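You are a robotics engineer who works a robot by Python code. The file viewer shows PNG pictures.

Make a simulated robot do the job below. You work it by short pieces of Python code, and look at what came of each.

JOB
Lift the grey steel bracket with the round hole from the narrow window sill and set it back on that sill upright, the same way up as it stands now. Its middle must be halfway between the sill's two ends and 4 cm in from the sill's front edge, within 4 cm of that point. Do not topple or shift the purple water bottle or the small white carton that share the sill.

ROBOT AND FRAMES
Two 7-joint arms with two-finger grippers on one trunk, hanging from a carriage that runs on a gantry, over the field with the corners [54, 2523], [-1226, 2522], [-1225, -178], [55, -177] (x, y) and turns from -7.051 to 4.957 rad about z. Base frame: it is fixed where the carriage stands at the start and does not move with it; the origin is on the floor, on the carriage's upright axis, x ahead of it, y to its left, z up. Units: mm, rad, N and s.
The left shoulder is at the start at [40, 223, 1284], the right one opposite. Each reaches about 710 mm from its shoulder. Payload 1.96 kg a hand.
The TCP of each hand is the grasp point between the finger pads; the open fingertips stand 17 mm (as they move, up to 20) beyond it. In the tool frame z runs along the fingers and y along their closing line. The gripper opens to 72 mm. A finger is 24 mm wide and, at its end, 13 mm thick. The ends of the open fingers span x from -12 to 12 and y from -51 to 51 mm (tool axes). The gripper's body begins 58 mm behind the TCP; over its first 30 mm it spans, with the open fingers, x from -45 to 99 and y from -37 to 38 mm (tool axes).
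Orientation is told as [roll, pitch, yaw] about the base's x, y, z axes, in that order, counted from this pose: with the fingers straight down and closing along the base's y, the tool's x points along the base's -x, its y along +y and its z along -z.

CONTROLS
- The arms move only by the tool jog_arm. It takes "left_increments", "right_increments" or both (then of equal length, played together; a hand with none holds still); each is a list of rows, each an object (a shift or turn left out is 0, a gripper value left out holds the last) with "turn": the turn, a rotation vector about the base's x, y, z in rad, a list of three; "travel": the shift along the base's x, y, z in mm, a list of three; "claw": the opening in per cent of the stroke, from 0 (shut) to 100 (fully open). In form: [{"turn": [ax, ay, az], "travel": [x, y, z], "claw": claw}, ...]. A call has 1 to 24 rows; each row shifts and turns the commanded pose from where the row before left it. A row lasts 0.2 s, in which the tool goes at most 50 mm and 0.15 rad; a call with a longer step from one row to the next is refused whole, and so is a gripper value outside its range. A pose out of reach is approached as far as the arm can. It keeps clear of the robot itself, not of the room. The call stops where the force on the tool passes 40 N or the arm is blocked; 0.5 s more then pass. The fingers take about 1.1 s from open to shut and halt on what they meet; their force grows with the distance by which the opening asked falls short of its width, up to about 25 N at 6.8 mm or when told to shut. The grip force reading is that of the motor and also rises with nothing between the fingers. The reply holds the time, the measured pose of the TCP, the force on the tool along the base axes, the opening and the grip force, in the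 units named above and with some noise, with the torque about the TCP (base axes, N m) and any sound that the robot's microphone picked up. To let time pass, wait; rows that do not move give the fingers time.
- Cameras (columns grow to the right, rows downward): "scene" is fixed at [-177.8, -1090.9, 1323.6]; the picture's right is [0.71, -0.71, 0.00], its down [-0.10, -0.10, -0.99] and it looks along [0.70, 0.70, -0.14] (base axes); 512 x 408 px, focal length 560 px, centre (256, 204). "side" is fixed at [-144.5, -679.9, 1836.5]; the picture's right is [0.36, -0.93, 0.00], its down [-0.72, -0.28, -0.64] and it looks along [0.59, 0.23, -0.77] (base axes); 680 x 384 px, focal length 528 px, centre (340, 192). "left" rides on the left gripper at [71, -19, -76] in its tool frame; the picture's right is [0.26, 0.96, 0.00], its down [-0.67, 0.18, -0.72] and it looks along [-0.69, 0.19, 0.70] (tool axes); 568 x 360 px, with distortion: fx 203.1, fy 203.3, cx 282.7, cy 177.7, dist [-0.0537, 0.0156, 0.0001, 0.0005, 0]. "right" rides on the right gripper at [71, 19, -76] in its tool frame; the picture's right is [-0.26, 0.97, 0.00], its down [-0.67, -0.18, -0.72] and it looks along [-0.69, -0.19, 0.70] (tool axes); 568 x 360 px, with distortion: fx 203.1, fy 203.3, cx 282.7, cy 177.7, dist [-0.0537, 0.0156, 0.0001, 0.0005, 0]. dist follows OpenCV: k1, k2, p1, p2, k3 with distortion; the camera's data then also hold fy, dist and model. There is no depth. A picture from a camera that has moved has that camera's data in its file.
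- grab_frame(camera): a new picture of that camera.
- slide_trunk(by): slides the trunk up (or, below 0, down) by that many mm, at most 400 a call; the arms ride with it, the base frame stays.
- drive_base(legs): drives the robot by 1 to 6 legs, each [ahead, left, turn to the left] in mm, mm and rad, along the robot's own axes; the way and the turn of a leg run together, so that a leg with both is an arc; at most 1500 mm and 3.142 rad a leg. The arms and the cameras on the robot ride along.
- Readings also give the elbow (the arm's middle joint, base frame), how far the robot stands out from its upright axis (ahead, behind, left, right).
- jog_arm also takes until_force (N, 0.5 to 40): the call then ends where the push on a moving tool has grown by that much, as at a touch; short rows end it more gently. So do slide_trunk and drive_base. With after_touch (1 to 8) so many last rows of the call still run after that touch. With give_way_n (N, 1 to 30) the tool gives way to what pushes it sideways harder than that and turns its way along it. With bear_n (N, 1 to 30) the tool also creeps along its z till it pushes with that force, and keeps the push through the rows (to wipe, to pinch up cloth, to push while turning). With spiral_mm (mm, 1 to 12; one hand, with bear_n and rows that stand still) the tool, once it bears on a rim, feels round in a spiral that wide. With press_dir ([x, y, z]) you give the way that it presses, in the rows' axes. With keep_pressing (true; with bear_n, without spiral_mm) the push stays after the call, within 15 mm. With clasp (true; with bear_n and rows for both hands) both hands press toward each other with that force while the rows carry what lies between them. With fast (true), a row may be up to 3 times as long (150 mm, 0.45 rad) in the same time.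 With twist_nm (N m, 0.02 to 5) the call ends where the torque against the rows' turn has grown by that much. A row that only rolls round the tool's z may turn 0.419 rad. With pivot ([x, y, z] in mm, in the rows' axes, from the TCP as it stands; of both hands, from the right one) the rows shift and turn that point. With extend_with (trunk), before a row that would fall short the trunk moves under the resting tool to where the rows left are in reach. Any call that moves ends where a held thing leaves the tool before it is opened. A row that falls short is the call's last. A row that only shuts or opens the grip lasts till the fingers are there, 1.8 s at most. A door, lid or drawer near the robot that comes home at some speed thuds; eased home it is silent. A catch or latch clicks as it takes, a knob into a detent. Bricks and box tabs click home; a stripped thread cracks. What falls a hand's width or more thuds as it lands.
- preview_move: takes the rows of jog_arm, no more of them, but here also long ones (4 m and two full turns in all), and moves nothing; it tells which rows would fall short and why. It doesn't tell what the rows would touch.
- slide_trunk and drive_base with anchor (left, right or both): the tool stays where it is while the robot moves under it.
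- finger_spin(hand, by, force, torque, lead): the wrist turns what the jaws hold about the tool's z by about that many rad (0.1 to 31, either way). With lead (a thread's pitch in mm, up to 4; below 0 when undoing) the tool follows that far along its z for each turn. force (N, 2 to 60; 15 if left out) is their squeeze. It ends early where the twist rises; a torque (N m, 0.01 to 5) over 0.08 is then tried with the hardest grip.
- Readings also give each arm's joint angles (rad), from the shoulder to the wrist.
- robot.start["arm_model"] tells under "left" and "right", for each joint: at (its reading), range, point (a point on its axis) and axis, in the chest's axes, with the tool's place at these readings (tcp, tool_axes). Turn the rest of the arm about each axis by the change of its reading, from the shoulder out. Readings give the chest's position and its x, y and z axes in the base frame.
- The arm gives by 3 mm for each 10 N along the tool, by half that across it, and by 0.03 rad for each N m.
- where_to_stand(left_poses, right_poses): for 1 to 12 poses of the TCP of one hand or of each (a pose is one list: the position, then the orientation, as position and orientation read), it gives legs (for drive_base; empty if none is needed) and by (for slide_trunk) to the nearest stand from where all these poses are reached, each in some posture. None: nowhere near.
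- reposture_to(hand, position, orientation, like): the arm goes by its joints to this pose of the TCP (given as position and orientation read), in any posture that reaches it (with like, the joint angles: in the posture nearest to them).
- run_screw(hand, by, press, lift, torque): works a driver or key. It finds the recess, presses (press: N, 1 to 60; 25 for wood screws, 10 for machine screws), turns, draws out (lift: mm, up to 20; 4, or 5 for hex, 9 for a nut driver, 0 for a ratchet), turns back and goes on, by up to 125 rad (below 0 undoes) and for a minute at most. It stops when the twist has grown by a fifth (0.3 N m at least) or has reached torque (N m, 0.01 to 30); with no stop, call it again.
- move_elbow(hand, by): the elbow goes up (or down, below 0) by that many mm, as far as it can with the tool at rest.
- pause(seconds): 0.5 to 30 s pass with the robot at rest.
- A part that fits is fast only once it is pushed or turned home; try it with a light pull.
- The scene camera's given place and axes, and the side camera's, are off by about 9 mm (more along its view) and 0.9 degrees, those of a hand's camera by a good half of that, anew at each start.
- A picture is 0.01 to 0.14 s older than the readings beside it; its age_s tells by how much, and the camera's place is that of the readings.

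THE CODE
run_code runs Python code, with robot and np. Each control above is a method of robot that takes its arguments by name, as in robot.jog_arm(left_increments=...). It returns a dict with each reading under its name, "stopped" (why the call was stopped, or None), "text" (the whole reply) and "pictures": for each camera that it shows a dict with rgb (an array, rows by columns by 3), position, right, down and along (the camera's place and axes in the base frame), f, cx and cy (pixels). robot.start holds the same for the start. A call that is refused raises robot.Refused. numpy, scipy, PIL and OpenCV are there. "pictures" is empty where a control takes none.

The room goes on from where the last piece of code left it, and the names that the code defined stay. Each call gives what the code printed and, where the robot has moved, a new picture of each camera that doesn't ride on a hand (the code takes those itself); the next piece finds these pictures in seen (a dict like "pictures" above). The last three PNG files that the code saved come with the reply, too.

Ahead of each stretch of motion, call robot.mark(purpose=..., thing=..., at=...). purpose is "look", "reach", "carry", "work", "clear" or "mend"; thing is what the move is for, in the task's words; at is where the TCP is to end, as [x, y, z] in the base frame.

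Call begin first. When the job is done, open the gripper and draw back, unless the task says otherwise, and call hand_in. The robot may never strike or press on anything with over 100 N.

Request:
begin()

```text
The code runs in /workdir/runs/start0.
t: 0.0
left_position: [306.2, -55.0, 1224.5]
left_orientation: [-0.002, -0.001, -0.002]
left_force: [0.1, 0.3, 0.2]
left_wrist_torque: [0.02, 0.01, -0.01]
left_grip_width: 71.9
left_grasp_force: 0.2
left_joint angles: [2.505, -0.168, 1.225, 1.553, 1.023, -0.922, 0.251]
left_elbow: [195.5, 155.1, 1482.1]
right_position: [313.6, -418.5, 1257.4]
right_orientation: [-0.001, 0.0, 0.001]
right_force: [1.2, 0.5, 0.0]
right_wrist_torque: [0.01, -0.04, 0.01]
right_grip_width: 72.0
right_grasp_force: 0.1
right_joint angles: [2.955, 0.103, -0.642, 1.843, -0.065, -1.086, -0.592]
right_elbow: [108.4, -266.3, 1534.1]
trunk travel left (down, up): [-607.0, 233.0]
robot x, y, heading: [-1.6, 0.2, -0.005]
stands out: [361.0, 94.0, 281.0, 471.0]
chest position: [0.4, -0.8, 1284.6]
chest axes: [[1.0, 0.0, 0.0], [0.0, 1.0, 0.0], [0.0, 0.0, 1.0]]
at 0 s; pictures: scene, side
```

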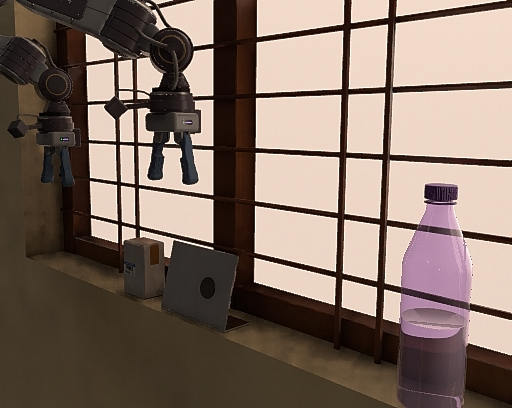

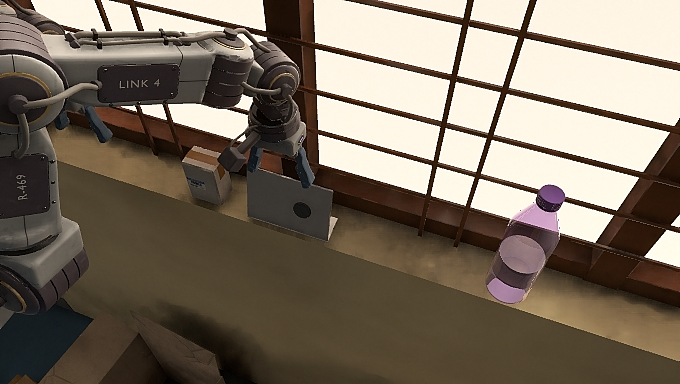

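```python
from PIL import Image
import cv2, json
print(robot.start.keys())
P={}
for c in ['scene','side','left','right']:
    r=robot.grab_frame(camera=c)
    p=r['pictures'][c]; P[c]=p
    print(c,{k:v for k,v in p.items() if k!='rgb'})
    im=Image.fromarray(p['rgb']); im.resize((im.width*2,im.height*2),Image.LANCZOS).save(f'{c}0.png')
print(robot.start['arm_model'])
```

```text
dict_keys(['stopped', 'text', 't', 'left_position', 'left_orientation', 'left_force', 'left_wrist_torque', 'left_grip_width', 'left_grasp_force', 'left_joint angles', 'left_elbow', 'right_position', 'right_orientation', 'right_force', 'right_wrist_torque', 'right_grip_width', 'right_grasp_force', 'right_joint angles', 'right_elbow', 'trunk travel left (down, up)', 'robot x, y, heading', 'stands out', 'chest position', 'chest axes', 'pictures', 'arm_model'])
scene {'position': array([ -177.8, -1090.9,  1323.6]), 'right': array([ 0.709 , -0.7053,  0.    ]), 'down': array([-0.0989, -0.0994, -0.9901]), 'along': array([ 0.6983,  0.702 , -0.1403]), 'f': 560.5, 'cx': 256.0, 'cy': 204.0, 'age_s': 0.046}
side {'position': array([-144.5, -679.9, 1836.5]), 'right': array([ 0.3647, -0.9311,  0.    ]), 'down': array([-0.7179, -0.2812, -0.6369]), 'along': array([ 0.593 ,  0.2323, -0.771 ]), 'f': 527.5, 'cx': 340.0, 'cy': 192.0, 'age_s': 0.024}
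left {'position': array([ 235.9,  -73.7, 1300.6]), 'right': array([-0.2598,  0.9656, -0.0023]), 'down': array([0.6733, 0.1828, 0.7164]), 'along': array([ 0.6922,  0.1846, -0.6977]), 'f': 203.1, 'cx': 282.7, 'cy': 177.7, 'fy': 203.3, 'dist': array([-0.0537,  0.0156,  0.0001,  0.0005,  0.    ]), 'model': 'radial', 'age_s': 0.018}
right {'position': array([ 242.6, -400. , 1332.2]), 'right': array([2.614e-01, 9.653e-01, 5.000e-04]), 'down': array([ 0.6743, -0.183 ,  0.7155]), 'along': array([ 0.6908, -0.1867, -0.6986]), 'f': 203.1, 'cx': 282.7, 'cy': 177.7, 'fy': 203.3, 'dist': array([-0.0537,  0.0156,  0.0001,  0.0005,  0.    ]), 'model': 'radial', 'age_s': 0.025}
{'left': {'at': [2.50455, -0.16685, 1.22522, 1.55317, 1.02189, -0.92171, 0.2515], 'range': [[-1.15192, 2.96706], [-0.40143, 2.56563], [-2.56563, 2.56563], [0.03491, 2.51327], [-1.46608, 1.46608], [-2.00713, 2.00713], [-3.00197, 3.00197]], 'point': [[40.0, 157.9, 0.0], [40.0, 222.7, 0.0], [85.9, 209.7, 62.0], [197.8, 153.7, 197.5], [252.7, -40.3, 155.8], [306.4, -54.3, 114.0], [306.5, -54.4, 59.0]], 'axis': [[0.0, -1.0, 0.0], [-0.8038, 0.0, 0.5949], [-0.5866, 0.166, -0.7927], [0.7898, 0.334, -0.5145], [0.5834, -0.1496, 0.7983], [-0.2503, -0.9682, 0.0014], [-0.0023, 0.0021, 1.0]], 'slides': [False, False, False, False, False, False, False], 'tcp': [306.8, -54.6, -59.0], 'tool_axes': [[-1.0, 0.0015, -0.0023], [0.0015, 1.0, -0.0021], [0.0023, -0.0021, -1.0]]}, 'right': {'at': [2.95449, 0.10332, -0.64298, 1.84324, -0.06545, -1.08612, -0.59167], 'range': [[-1.15192, 2.96706], [-0.40143, 2.56563], [-2.56563, 2.56563], [0.03491, 2.51327], [-1.46608, 1.46608], [-2.00713, 2.00713], [-3.00197, 3.00197]], 'point': [[40.0, -157.9, 0.0], [40.0, -222.7, 0.0], [54.5, -230.7, 76.4], [109.7, -266.1, 248.9], [262.5, -384.9, 178.6],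 [313.5, -419.1, 146.2], [313.5, -419.1, 91.2]], 'axis': [[0.0, -1.0, 0.0], [0.9825, 0.0, -0.186], [0.185, -0.1032, 0.9773], [0.6045, 0.796, -0.0304], [-0.3867, 0.2599, -0.8848], [-0.5578, -0.83, 0.0], [0.0001, 0.0, -1.0]], 'slides': [False, False, False, False, False, False, False], 'tcp': [313.5, -419.1, -26.8], 'tool_axes': [[-1.0, 0.0, -0.0001], [0.0, 1.0, 0.0], [0.0001, 0.0, -1.0]]}}
at 0 s; pictures: side0.png, left0.png, right0.png
```

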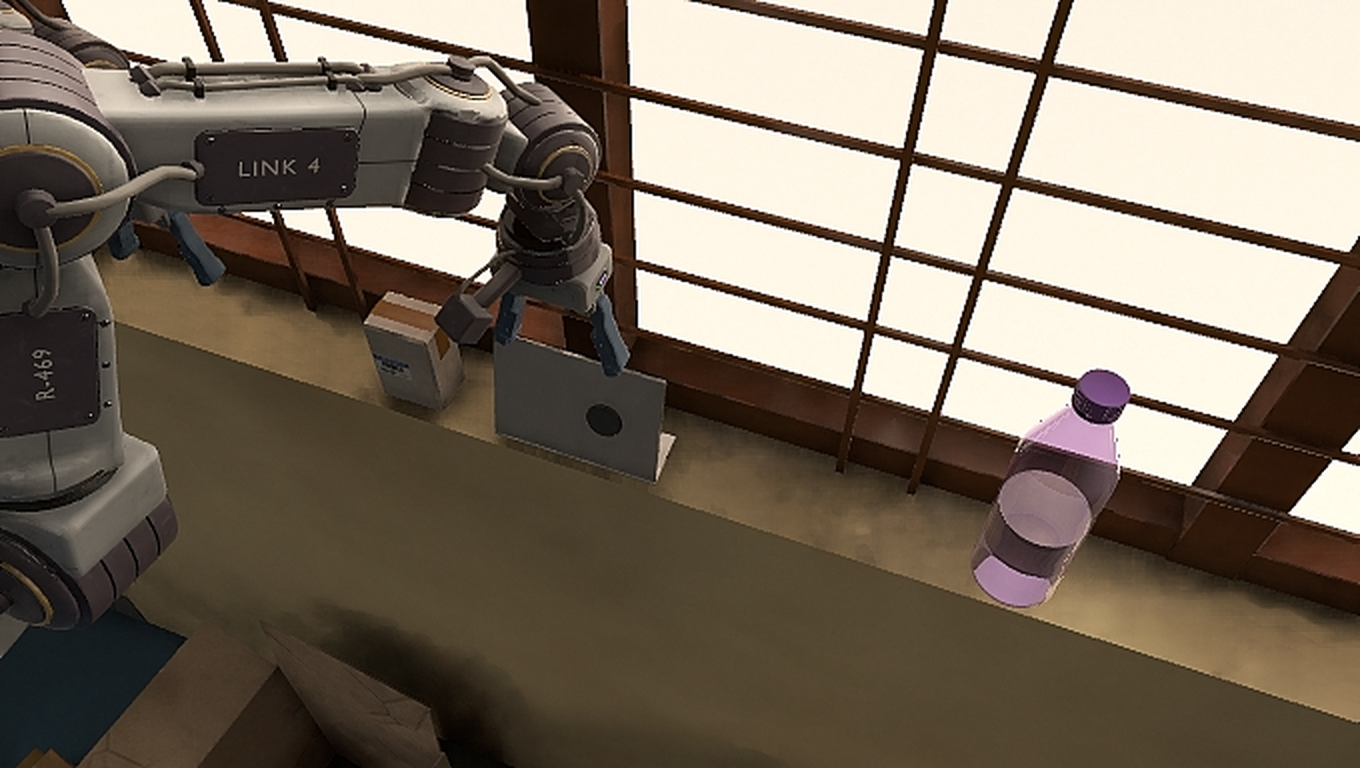

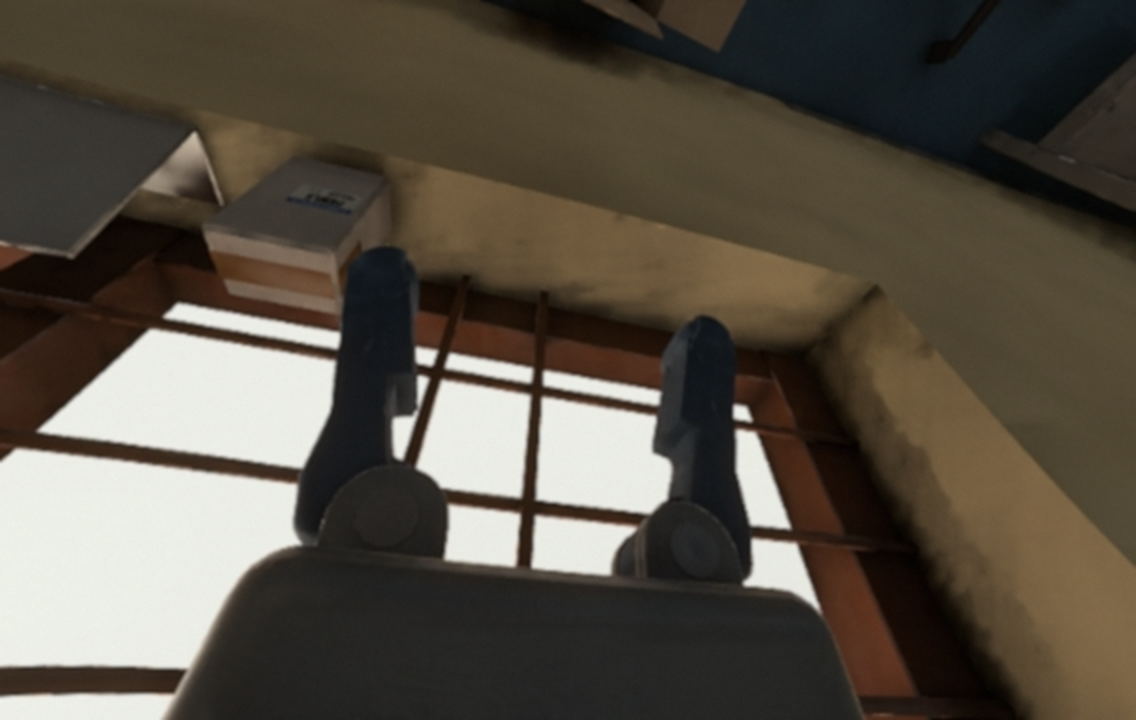

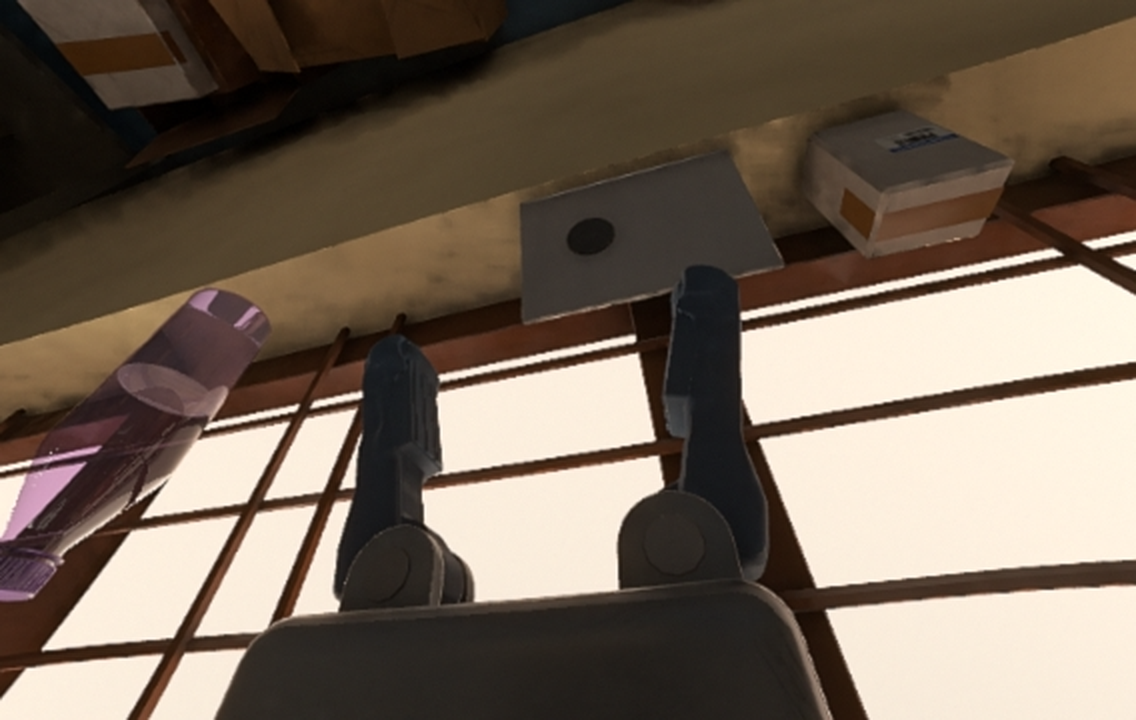

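View /workdir/runs/start0/scene0.png

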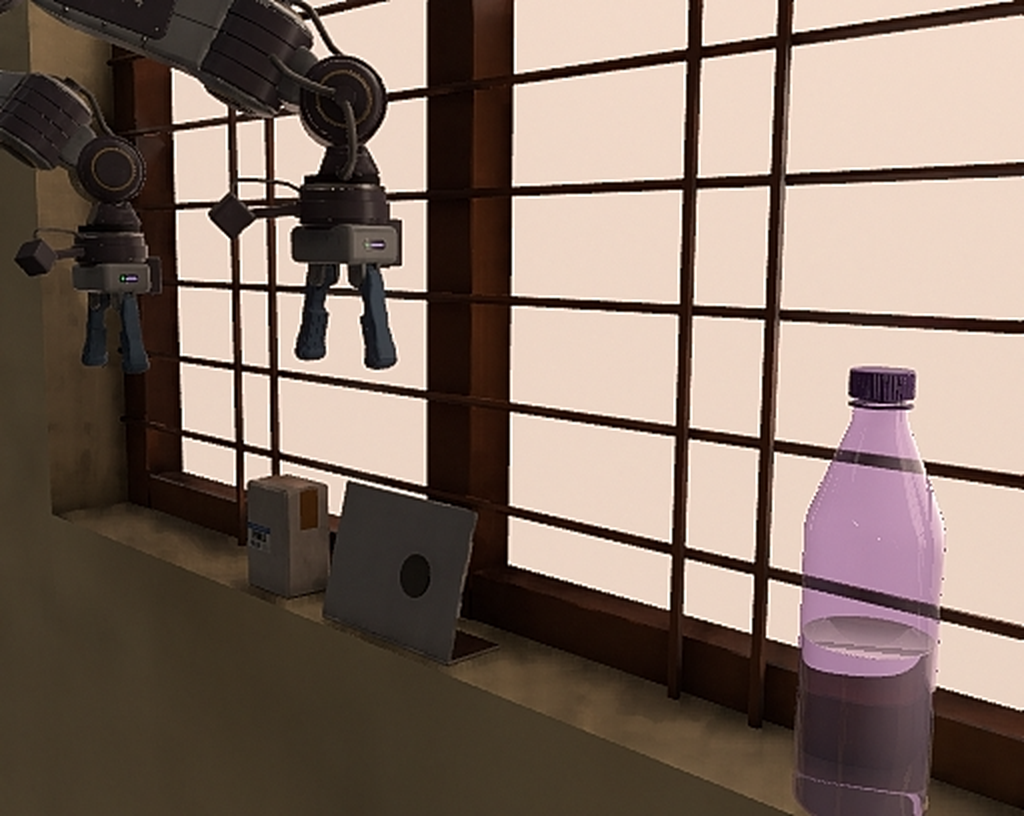

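```python
def ray(p,u,v):
    if 'dist' in p and p.get('dist') is not None:
        K=np.array([[p['f'],0,p['cx']],[0,p['fy'],p['cy']],[0,0,1]])
        x,y=cv2.undistortPointsIter(np.array([[[u,v]]],float),K,np.array(p['dist']),None,None,(3,100,1e-9))[0,0]
    else:
        x=(u-p['cx'])/p['f']; y=(v-p['cy'])/p['f']
    d=x*np.array(p['right'])+y*np.array(p['down'])+np.array(p['along'])
    return np.array(p['position'],float), d/np.linalg.norm(d)
def proj(p,X):
    d=np.array(X,float)-p['position']
    z=d@p['along']; x=d@p['right']/z; y=d@p['down']/z
    if p.get('dist') is not None:
        k1,k2,p1,p2,k3=p['dist']; r2=x*x+y*y; s=1+k1*r2+k2*r2*r2+k3*r2**3
        x,y=x*s+2*p1*x*y+p2*(r2+2*x*x), y*s+p1*(r2+2*y*y)+2*p2*x*y
        return np.array([x*p['f']+p['cx'],y*p['fy']+p['cy']])
    return np.array([x*p['f']+p['cx'],y*p['f']+p['cy']])
def tri(obs):
    A=np.zeros((3,3));b=np.zeros(3);R=[]
    for p,u,v in obs:
        o,d=ray(p,u,v);M=np.eye(3)-np.outer(d,d);A+=M;b+=M@o;R.append((o,M))
    X=np.linalg.solve(A,b)
    return X.round(1),[round(float(np.linalg.norm(M@(X-o))),1) for o,M in R]
def onz(p,u,v,z):
    o,d=ray(p,u,v);return (o+d*(z-o[2])/d[2]).round(1)
def onx(p,u,v,x):
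    o,d=ray(p,u,v);return (o+d*(x-o[0])/d[0]).round(1)
from PIL import ImageDraw
def crop(p,box,s,name,gamma=0.7,pts=None):
    a=(255*(p['rgb']/255.)**gamma).astype(np.uint8)
    im=Image.fromarray(a).crop(box); im=im.resize((im.width*s,im.height*s),Image.BICUBIC)
    d=ImageDraw.Draw(im)
    st=20
    for u in range((box[0]//st+1)*st,box[2],st):
        X=(u-box[0]+.5)*s; d.line([(X,0),(X,8)],fill='cyan'); d.text((X+2,8),str(u),fill='cyan')
        for v in range((box[1]//st+1)*st,box[3],st):
            Y=(v-box[1]+.5)*s; d.ellipse([X-1,Y-1,X+1,Y+1],fill='cyan')
    for v in range((box[1]//st+1)*st,box[3],st):
        Y=(v-box[1]+.5)*s; d.line([(0,Y),(8,Y)],fill='cyan'); d.text((10,Y-4),str(v),fill='cyan')
    if pts is not None:
        for X in pts:
            u,v=proj(p,X);x=(u-box[0]+.5)*s;y=(v-box[1]+.5)*s
            d.ellipse([x-3,y-3,x+3,y+3],outline='red')
    im.save(name)
crop(P['scene'],(110,220,270,345),7,'a.png')
crop(P['side'],(170,130,350,255),6,'b.png')
crop(P['right'],(240,40,520,180),4,'c.png')
```

```text
at 0 s; pictures: a.png, b.png, c.png
```

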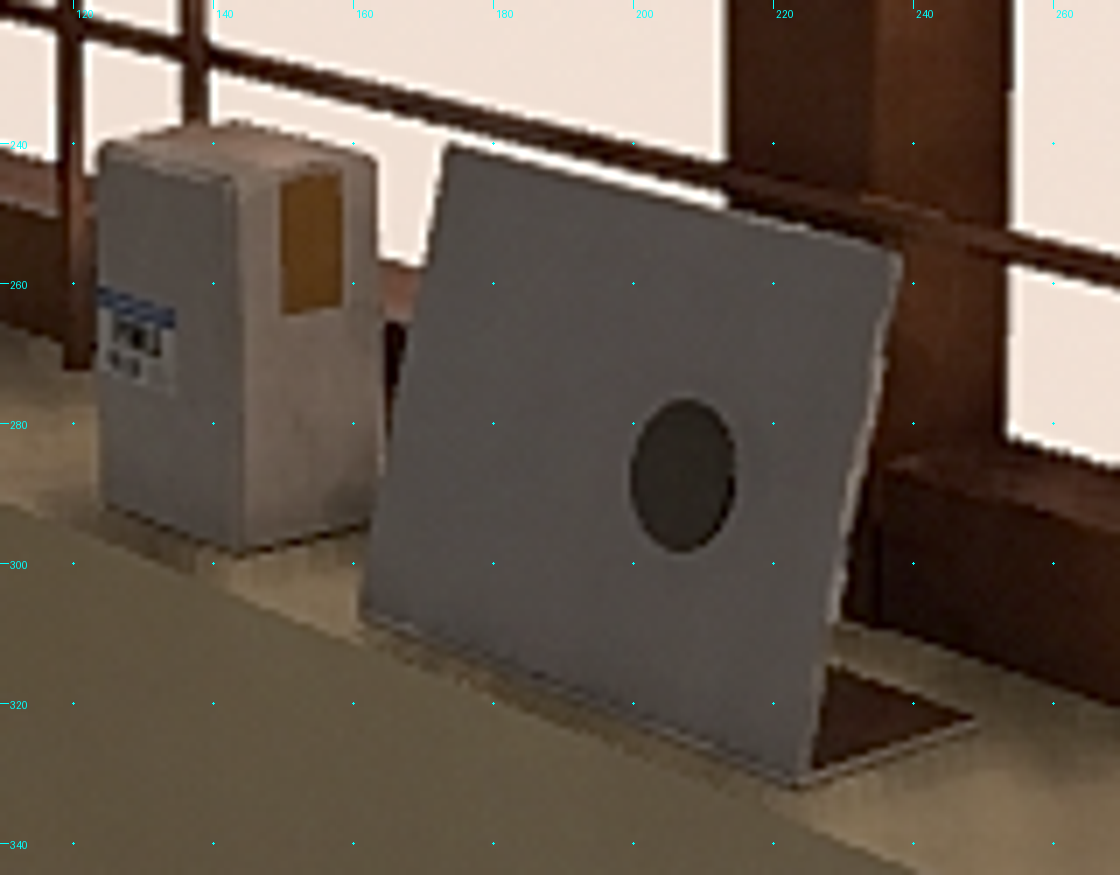

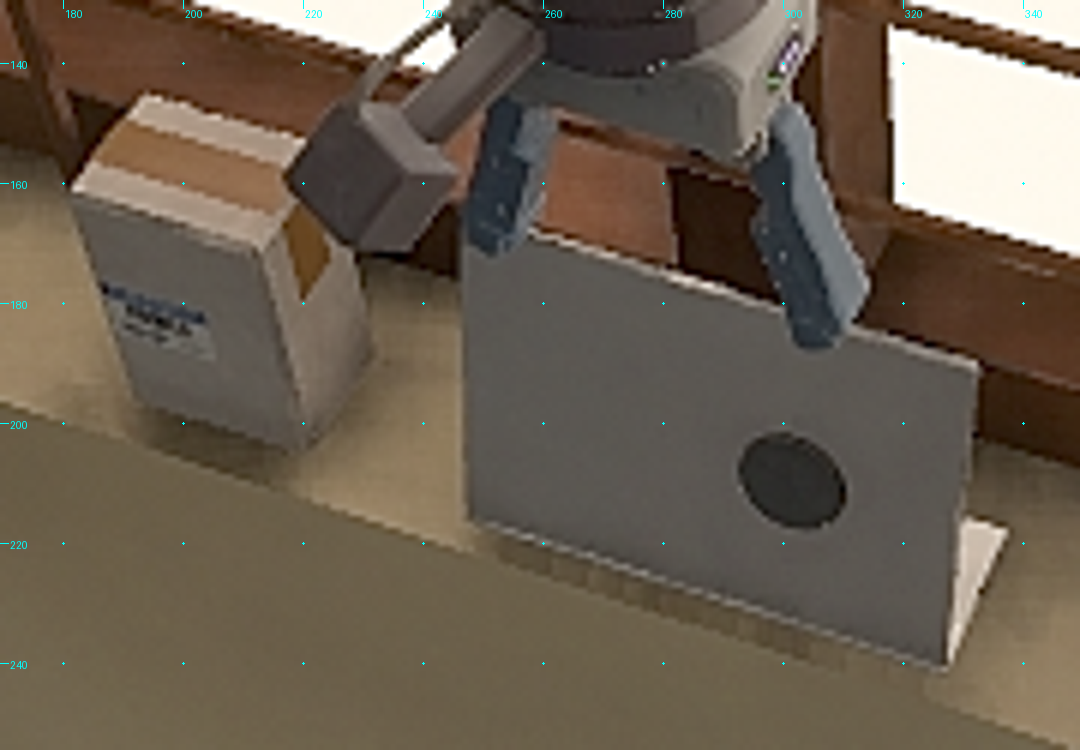

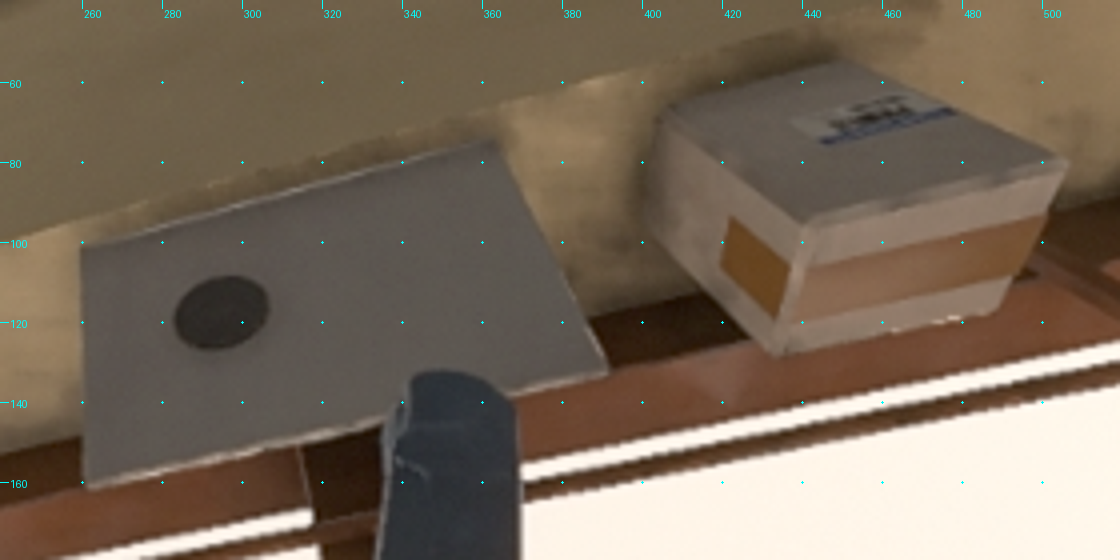

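```python
S,D,L,R=P['scene'],P['side'],P['left'],P['right']
pts={
'br_BR':[(S,223,331.5),(D,327.3,240.8),(R,259.7,101)],
'br_BL':[(S,161,307),(D,247.3,216),(R,363.5,74.5),(L,97,64)],
'br_TR':[(S,237.7,256),(D,332.3,190.5),(R,261.7,161.3)],
'br_TL':[(S,173.3,240),(R,391.2,132.7),(L,36.5,128.5)],
'hole':[(S,207.2,287.5),(D,301.5,209.5),(R,295,117.5)],
'footR':[(S,249,322.5),(D,337.3,218)],
'ct_TFR':[(S,143,245),(D,212.5,171),(R,440.5,95),(L,167,126)],
'ct_TFL':[(S,123.5,241),(D,181.5,161),(R,506,80),(L,101,112)],
'ct_BFR':[(S,144,298.5),(D,219.5,204.5),(R,405,67),(L,149,77)],
'sillL':[(S,25.5,257),(L,438,142.5)],
'bar3':[(S,337,349),(D,420,235.5),(R,200.5,157)],
'bar4':[(S,377.5,363),(D,455.5,246),(R,172.5,164)],
'bar2':[(S,120.5,272),(L,233,138),(R,527,81)],
'cap':[(S,441,185),(D,551.5,193),(R,2,291)],
}
for k,o in pts.items(): print(k,*tri(o))
crop(P['left'],(0,20,220,170),5,'a.png')
crop(P['left'],(340,100,568,260),5,'b.png')
crop(P['right'],(0,100,230,360),4,'c.png')
```

```text
br_BR [ 371.4 -464.7 1012.2] [5.5, 12.0, 10.4]
br_BL [ 376.1 -295.9 1006.4] [1.6, 14.5, 12.9, 3.7]
br_TR [ 401.9 -463.8 1127. ] [6.6, 11.6, 9.8]
br_TL [ 409.3 -300.8 1120.1] [5.6, 5.9, 3.1]
hole [ 384.7 -410.8 1067.6] [5.2, 13.3, 11.2]
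footR [ 440.4 -448.1  997.5] [3.7, 3.7]
ct_TFR [ 408.  -199.8 1074.8] [21.7, 6.2, 24.0, 16.1]
ct_TFL [ 361.2 -198.6 1129.1] [17.9, 24.2, 9.1, 13.3]
ct_BFR [ 381.6 -231.5 1004. ] [1.9, 15.7, 14.3, 0.6]
sillL [ 367.2  254.1 1003.3] [1.0, 1.0]
bar3 [ 450.  -622.6 1009.3] [7.5, 11.2, 10.7]
bar4 [ 450.4 -690.6 1009.8] [7.8, 10.5, 10.6]
bar2 [ 427.5  -95.4 1033.4] [14.5, 8.7, 9.7]
cap [ 407.7 -790.7 1260.6] [5.6, 5.2, 5.6]
at 0 s; pictures: a.png, b.png, c.png
```

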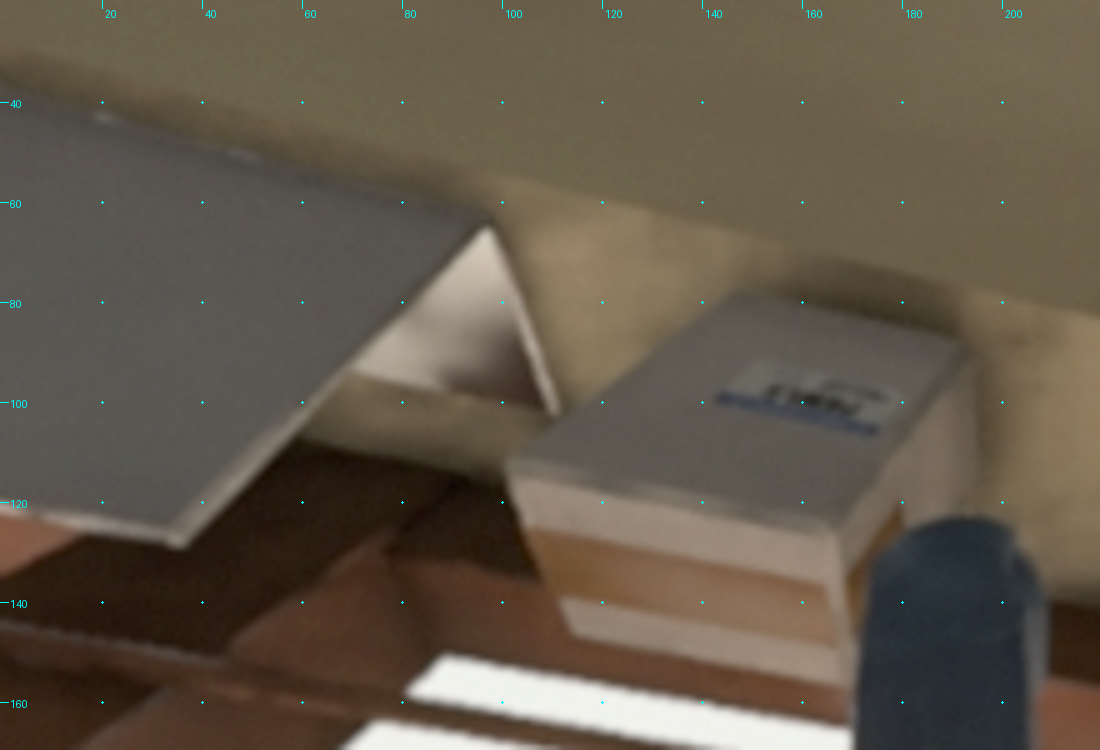

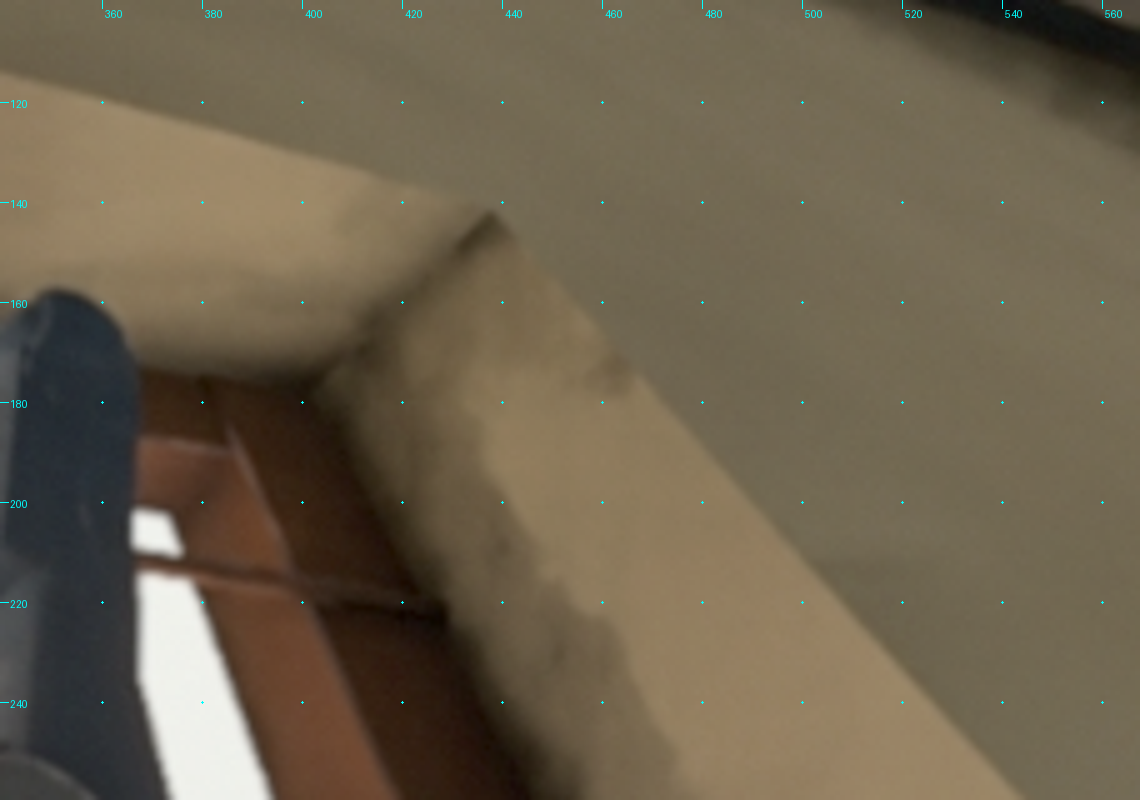

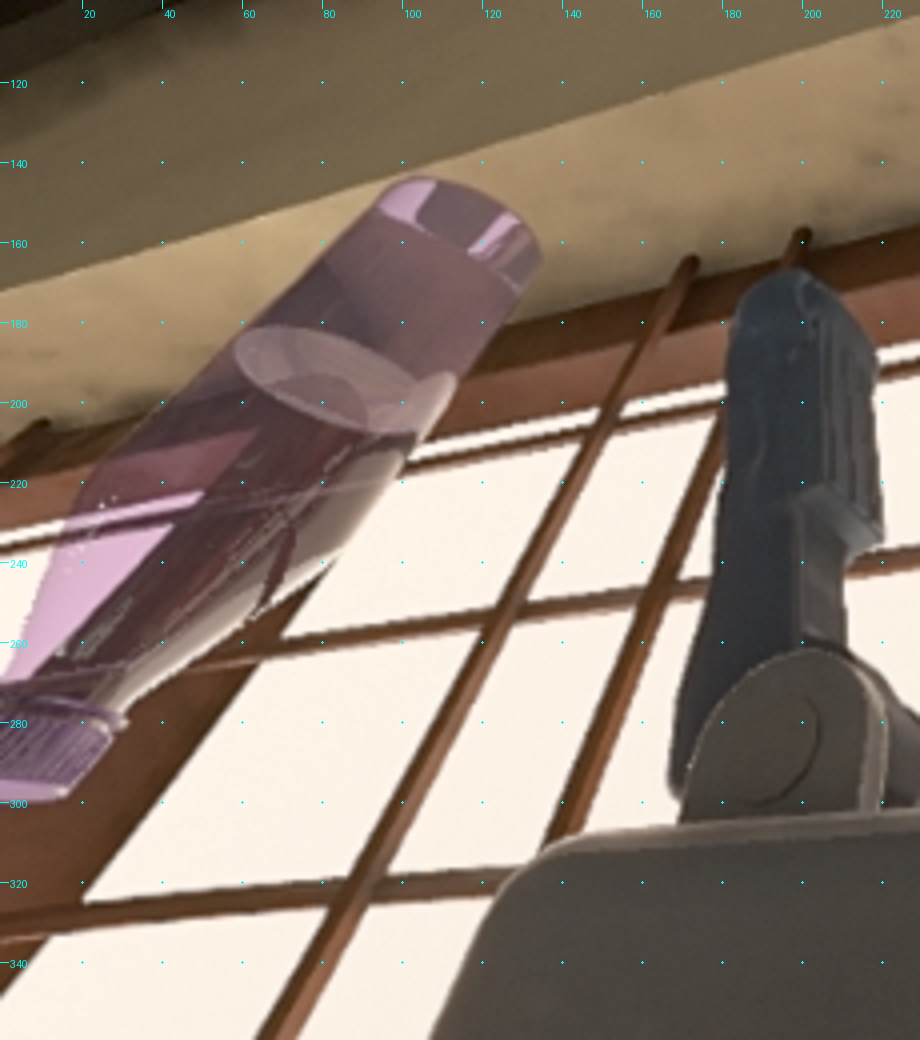

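```python
crop(S,(0,0,230,200),5,'a.png')
crop(D,(190,10,340,200),5,'b.png')
crop(L,(150,110,400,300),4,'c.png')
```

```text
at 0 s; pictures: a.png, b.png, c.png
```

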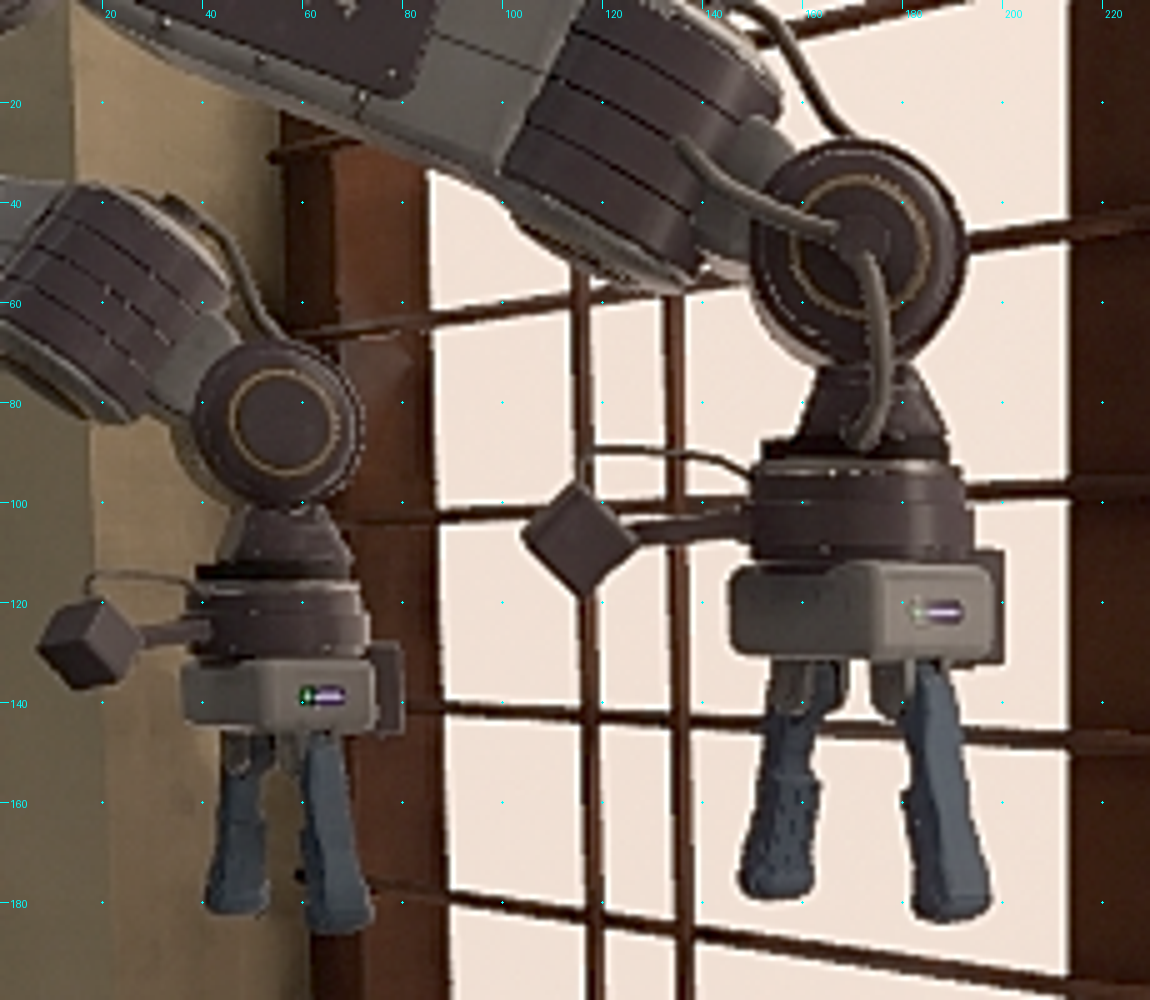

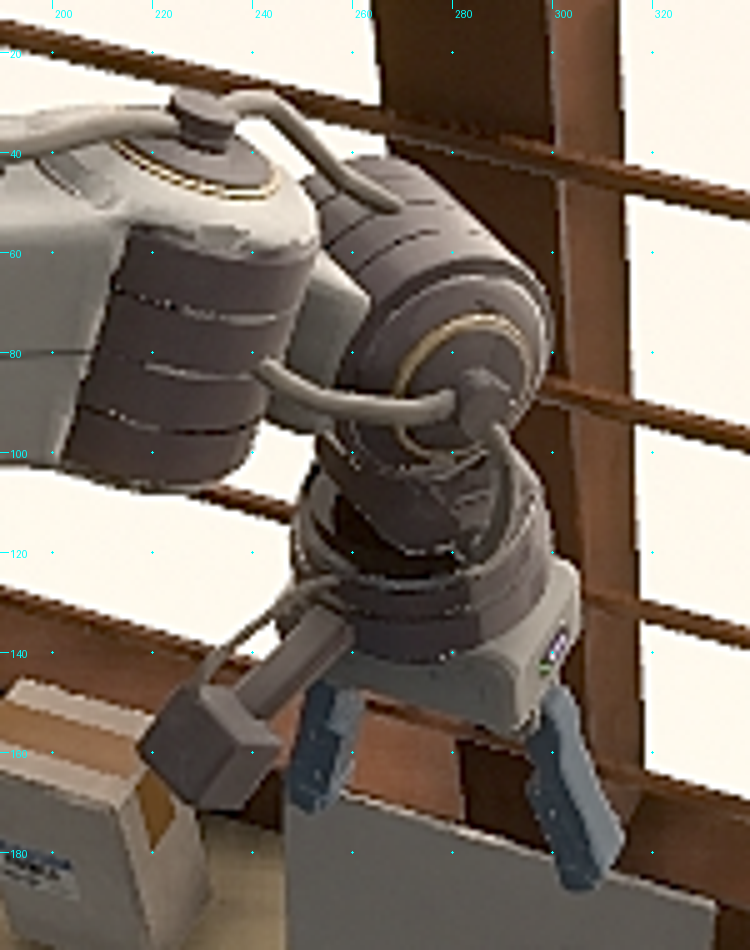

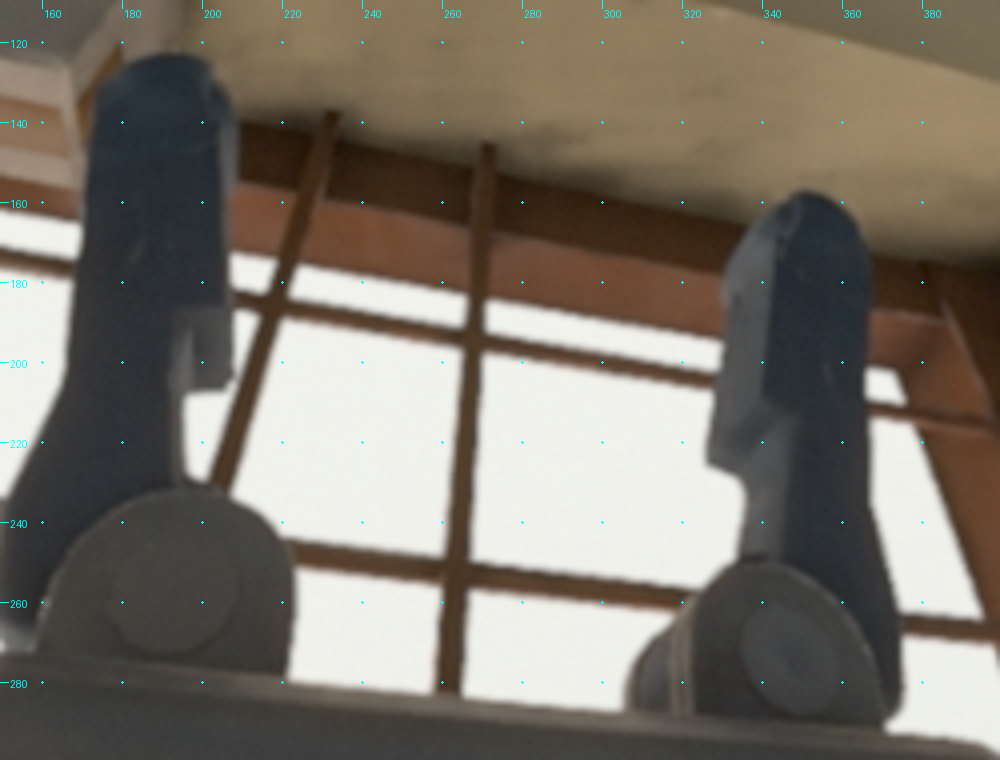

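```python
from scipy.spatial.transform import Rotation as Rot
def Rm(o): return Rot.from_euler('xyz',o)
def rows_to(p0,R0,p1,R1,n,c0=None,c1=None,ease=True):
    s=np.linspace(0,1,n+1)
    if ease: s=0.5*s+0.5*(0.5-0.5*np.cos(np.pi*s))
    rv=(R1*R0.inv()).as_rotvec(); dp=np.array(p1,float)-np.array(p0,float)
    out=[]
    for i in range(n):
        ds=s[i+1]-s[i]
        row={'travel':(dp*ds).tolist(),'turn':(rv*ds).tolist()}
        if c1 is not None: row['claw']=float(c0+(c1-c0)*s[i+1])
        out.append(row)
    return out
def show(r):
    for k in ['stopped','t','right_position','right_orientation','right_force','right_wrist_torque','right_grip_width','right_grasp_force','right_joint angles','right_elbow','left_position','robot x, y, heading','chest position']: print(k,r.get(k))
st=robot.start
rows=rows_to(st['right_position'],Rm(st['right_orientation']),[338,-402,1245],Rm([0,0,-0.7]),7)
print(robot.preview_move(right_increments=rows)['text'])
robot.mark(purpose='reach',thing='grey steel bracket',at=[338,-402,1245])
r=robot.jog_arm(right_increments=rows); show(r); r1=r
R1=robot.grab_frame(camera='right')['pictures']['right']
crop(R1,(0,0,568,360),2,'a.png')
```

```text
every row is in reach
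stopped None
t 1.9
right_position [337.8, -403.8, 1245.2]
right_orientation [0.002, 0.004, -0.702]
right_force [0.6, 0.2, 0.5]
right_wrist_torque [-0.01, -0.01, -0.03]
right_grip_width 72.0
right_grasp_force 0.0
right_joint angles [2.934, 0.19, -0.459, 1.808, 0.145, -1.061, 0.087]
right_elbow [117.5, -285.5, 1526.8]
left_position [306.2, -55.0, 1224.5]
robot x, y, heading [-1.6, 0.2, -0.005]
chest position [0.4, -0.8, 1284.6]
at 2 s; pictures: scene, side, a.png
```

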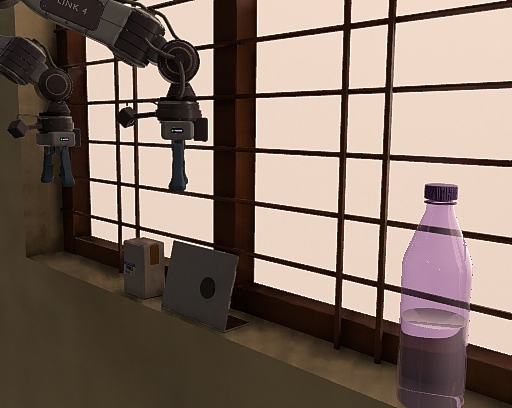

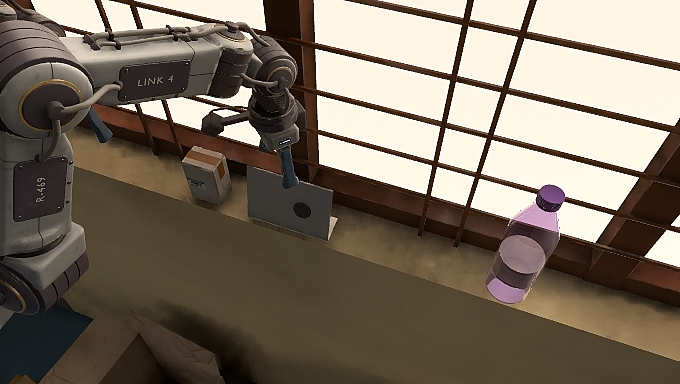

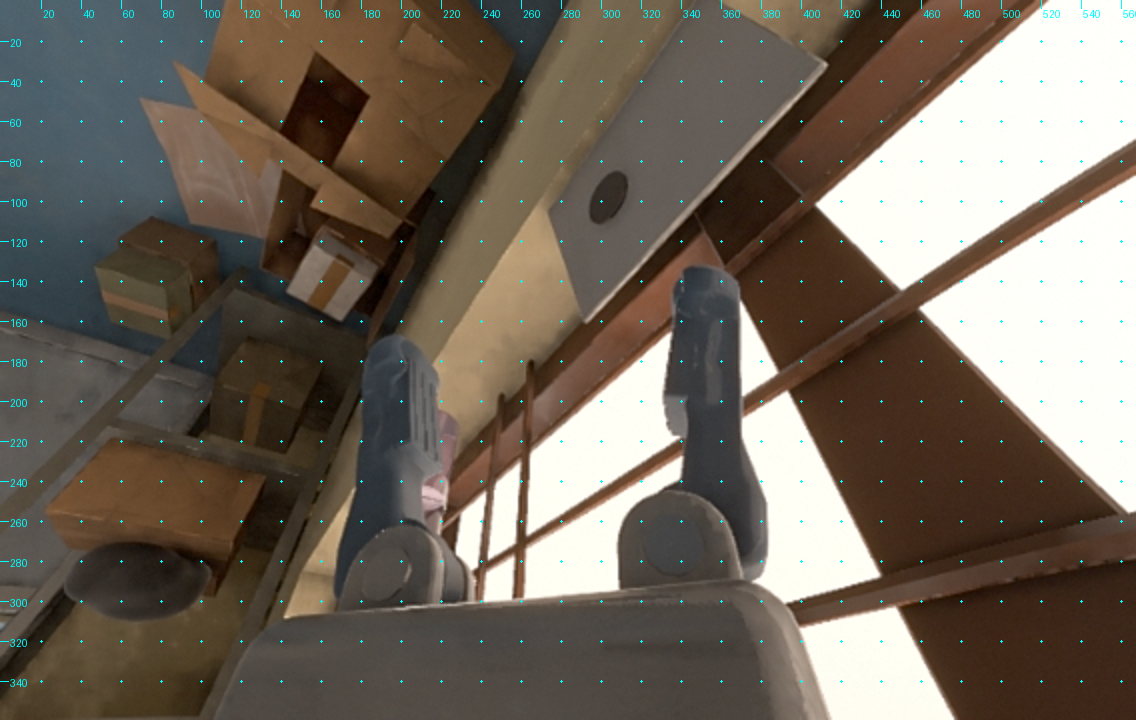

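```python
S1,D1=seen['scene'],seen['side']
def avg(cam,n=6):
    ps=[robot.grab_frame(camera=cam)['pictures'][cam] for _ in range(n)]
    p=dict(ps[-1]); p['rgb']=np.mean([q['rgb'] for q in ps],0).astype(np.uint8)
    for k in ['position','right','down','along']: p[k]=np.mean([q[k] for q in ps],0)
    return p
R1=avg('right'); print({k:v for k,v in R1.items() if k!='rgb'})
crop(R1,(120,240,200,320),12,'a.png',pts=[[365,-1565,1005],[365,-2165,1005],[365,-1265,1005]])
crop(R1,(200,0,440,240),4,'b.png')
print(onz(R1,150,283,1005))
```

```text
{'position': array([ 297.2, -345. , 1321.8]), 'right': array([0.8236, 0.5672, 0.003 ]), 'down': array([ 0.3962, -0.579 ,  0.7126]), 'along': array([ 0.4059, -0.5857, -0.7015]), 'f': 203.1, 'cx': 282.7, 'cy': 177.7, 'fy': 203.3, 'dist': array([-0.0537,  0.0156,  0.0001,  0.0005,  0.    ]), 'model': 'radial', 'age_s': 0.043}
[  357.8 -1601.4  1005. ]
at 2 s; pictures: a.png, b.png
```

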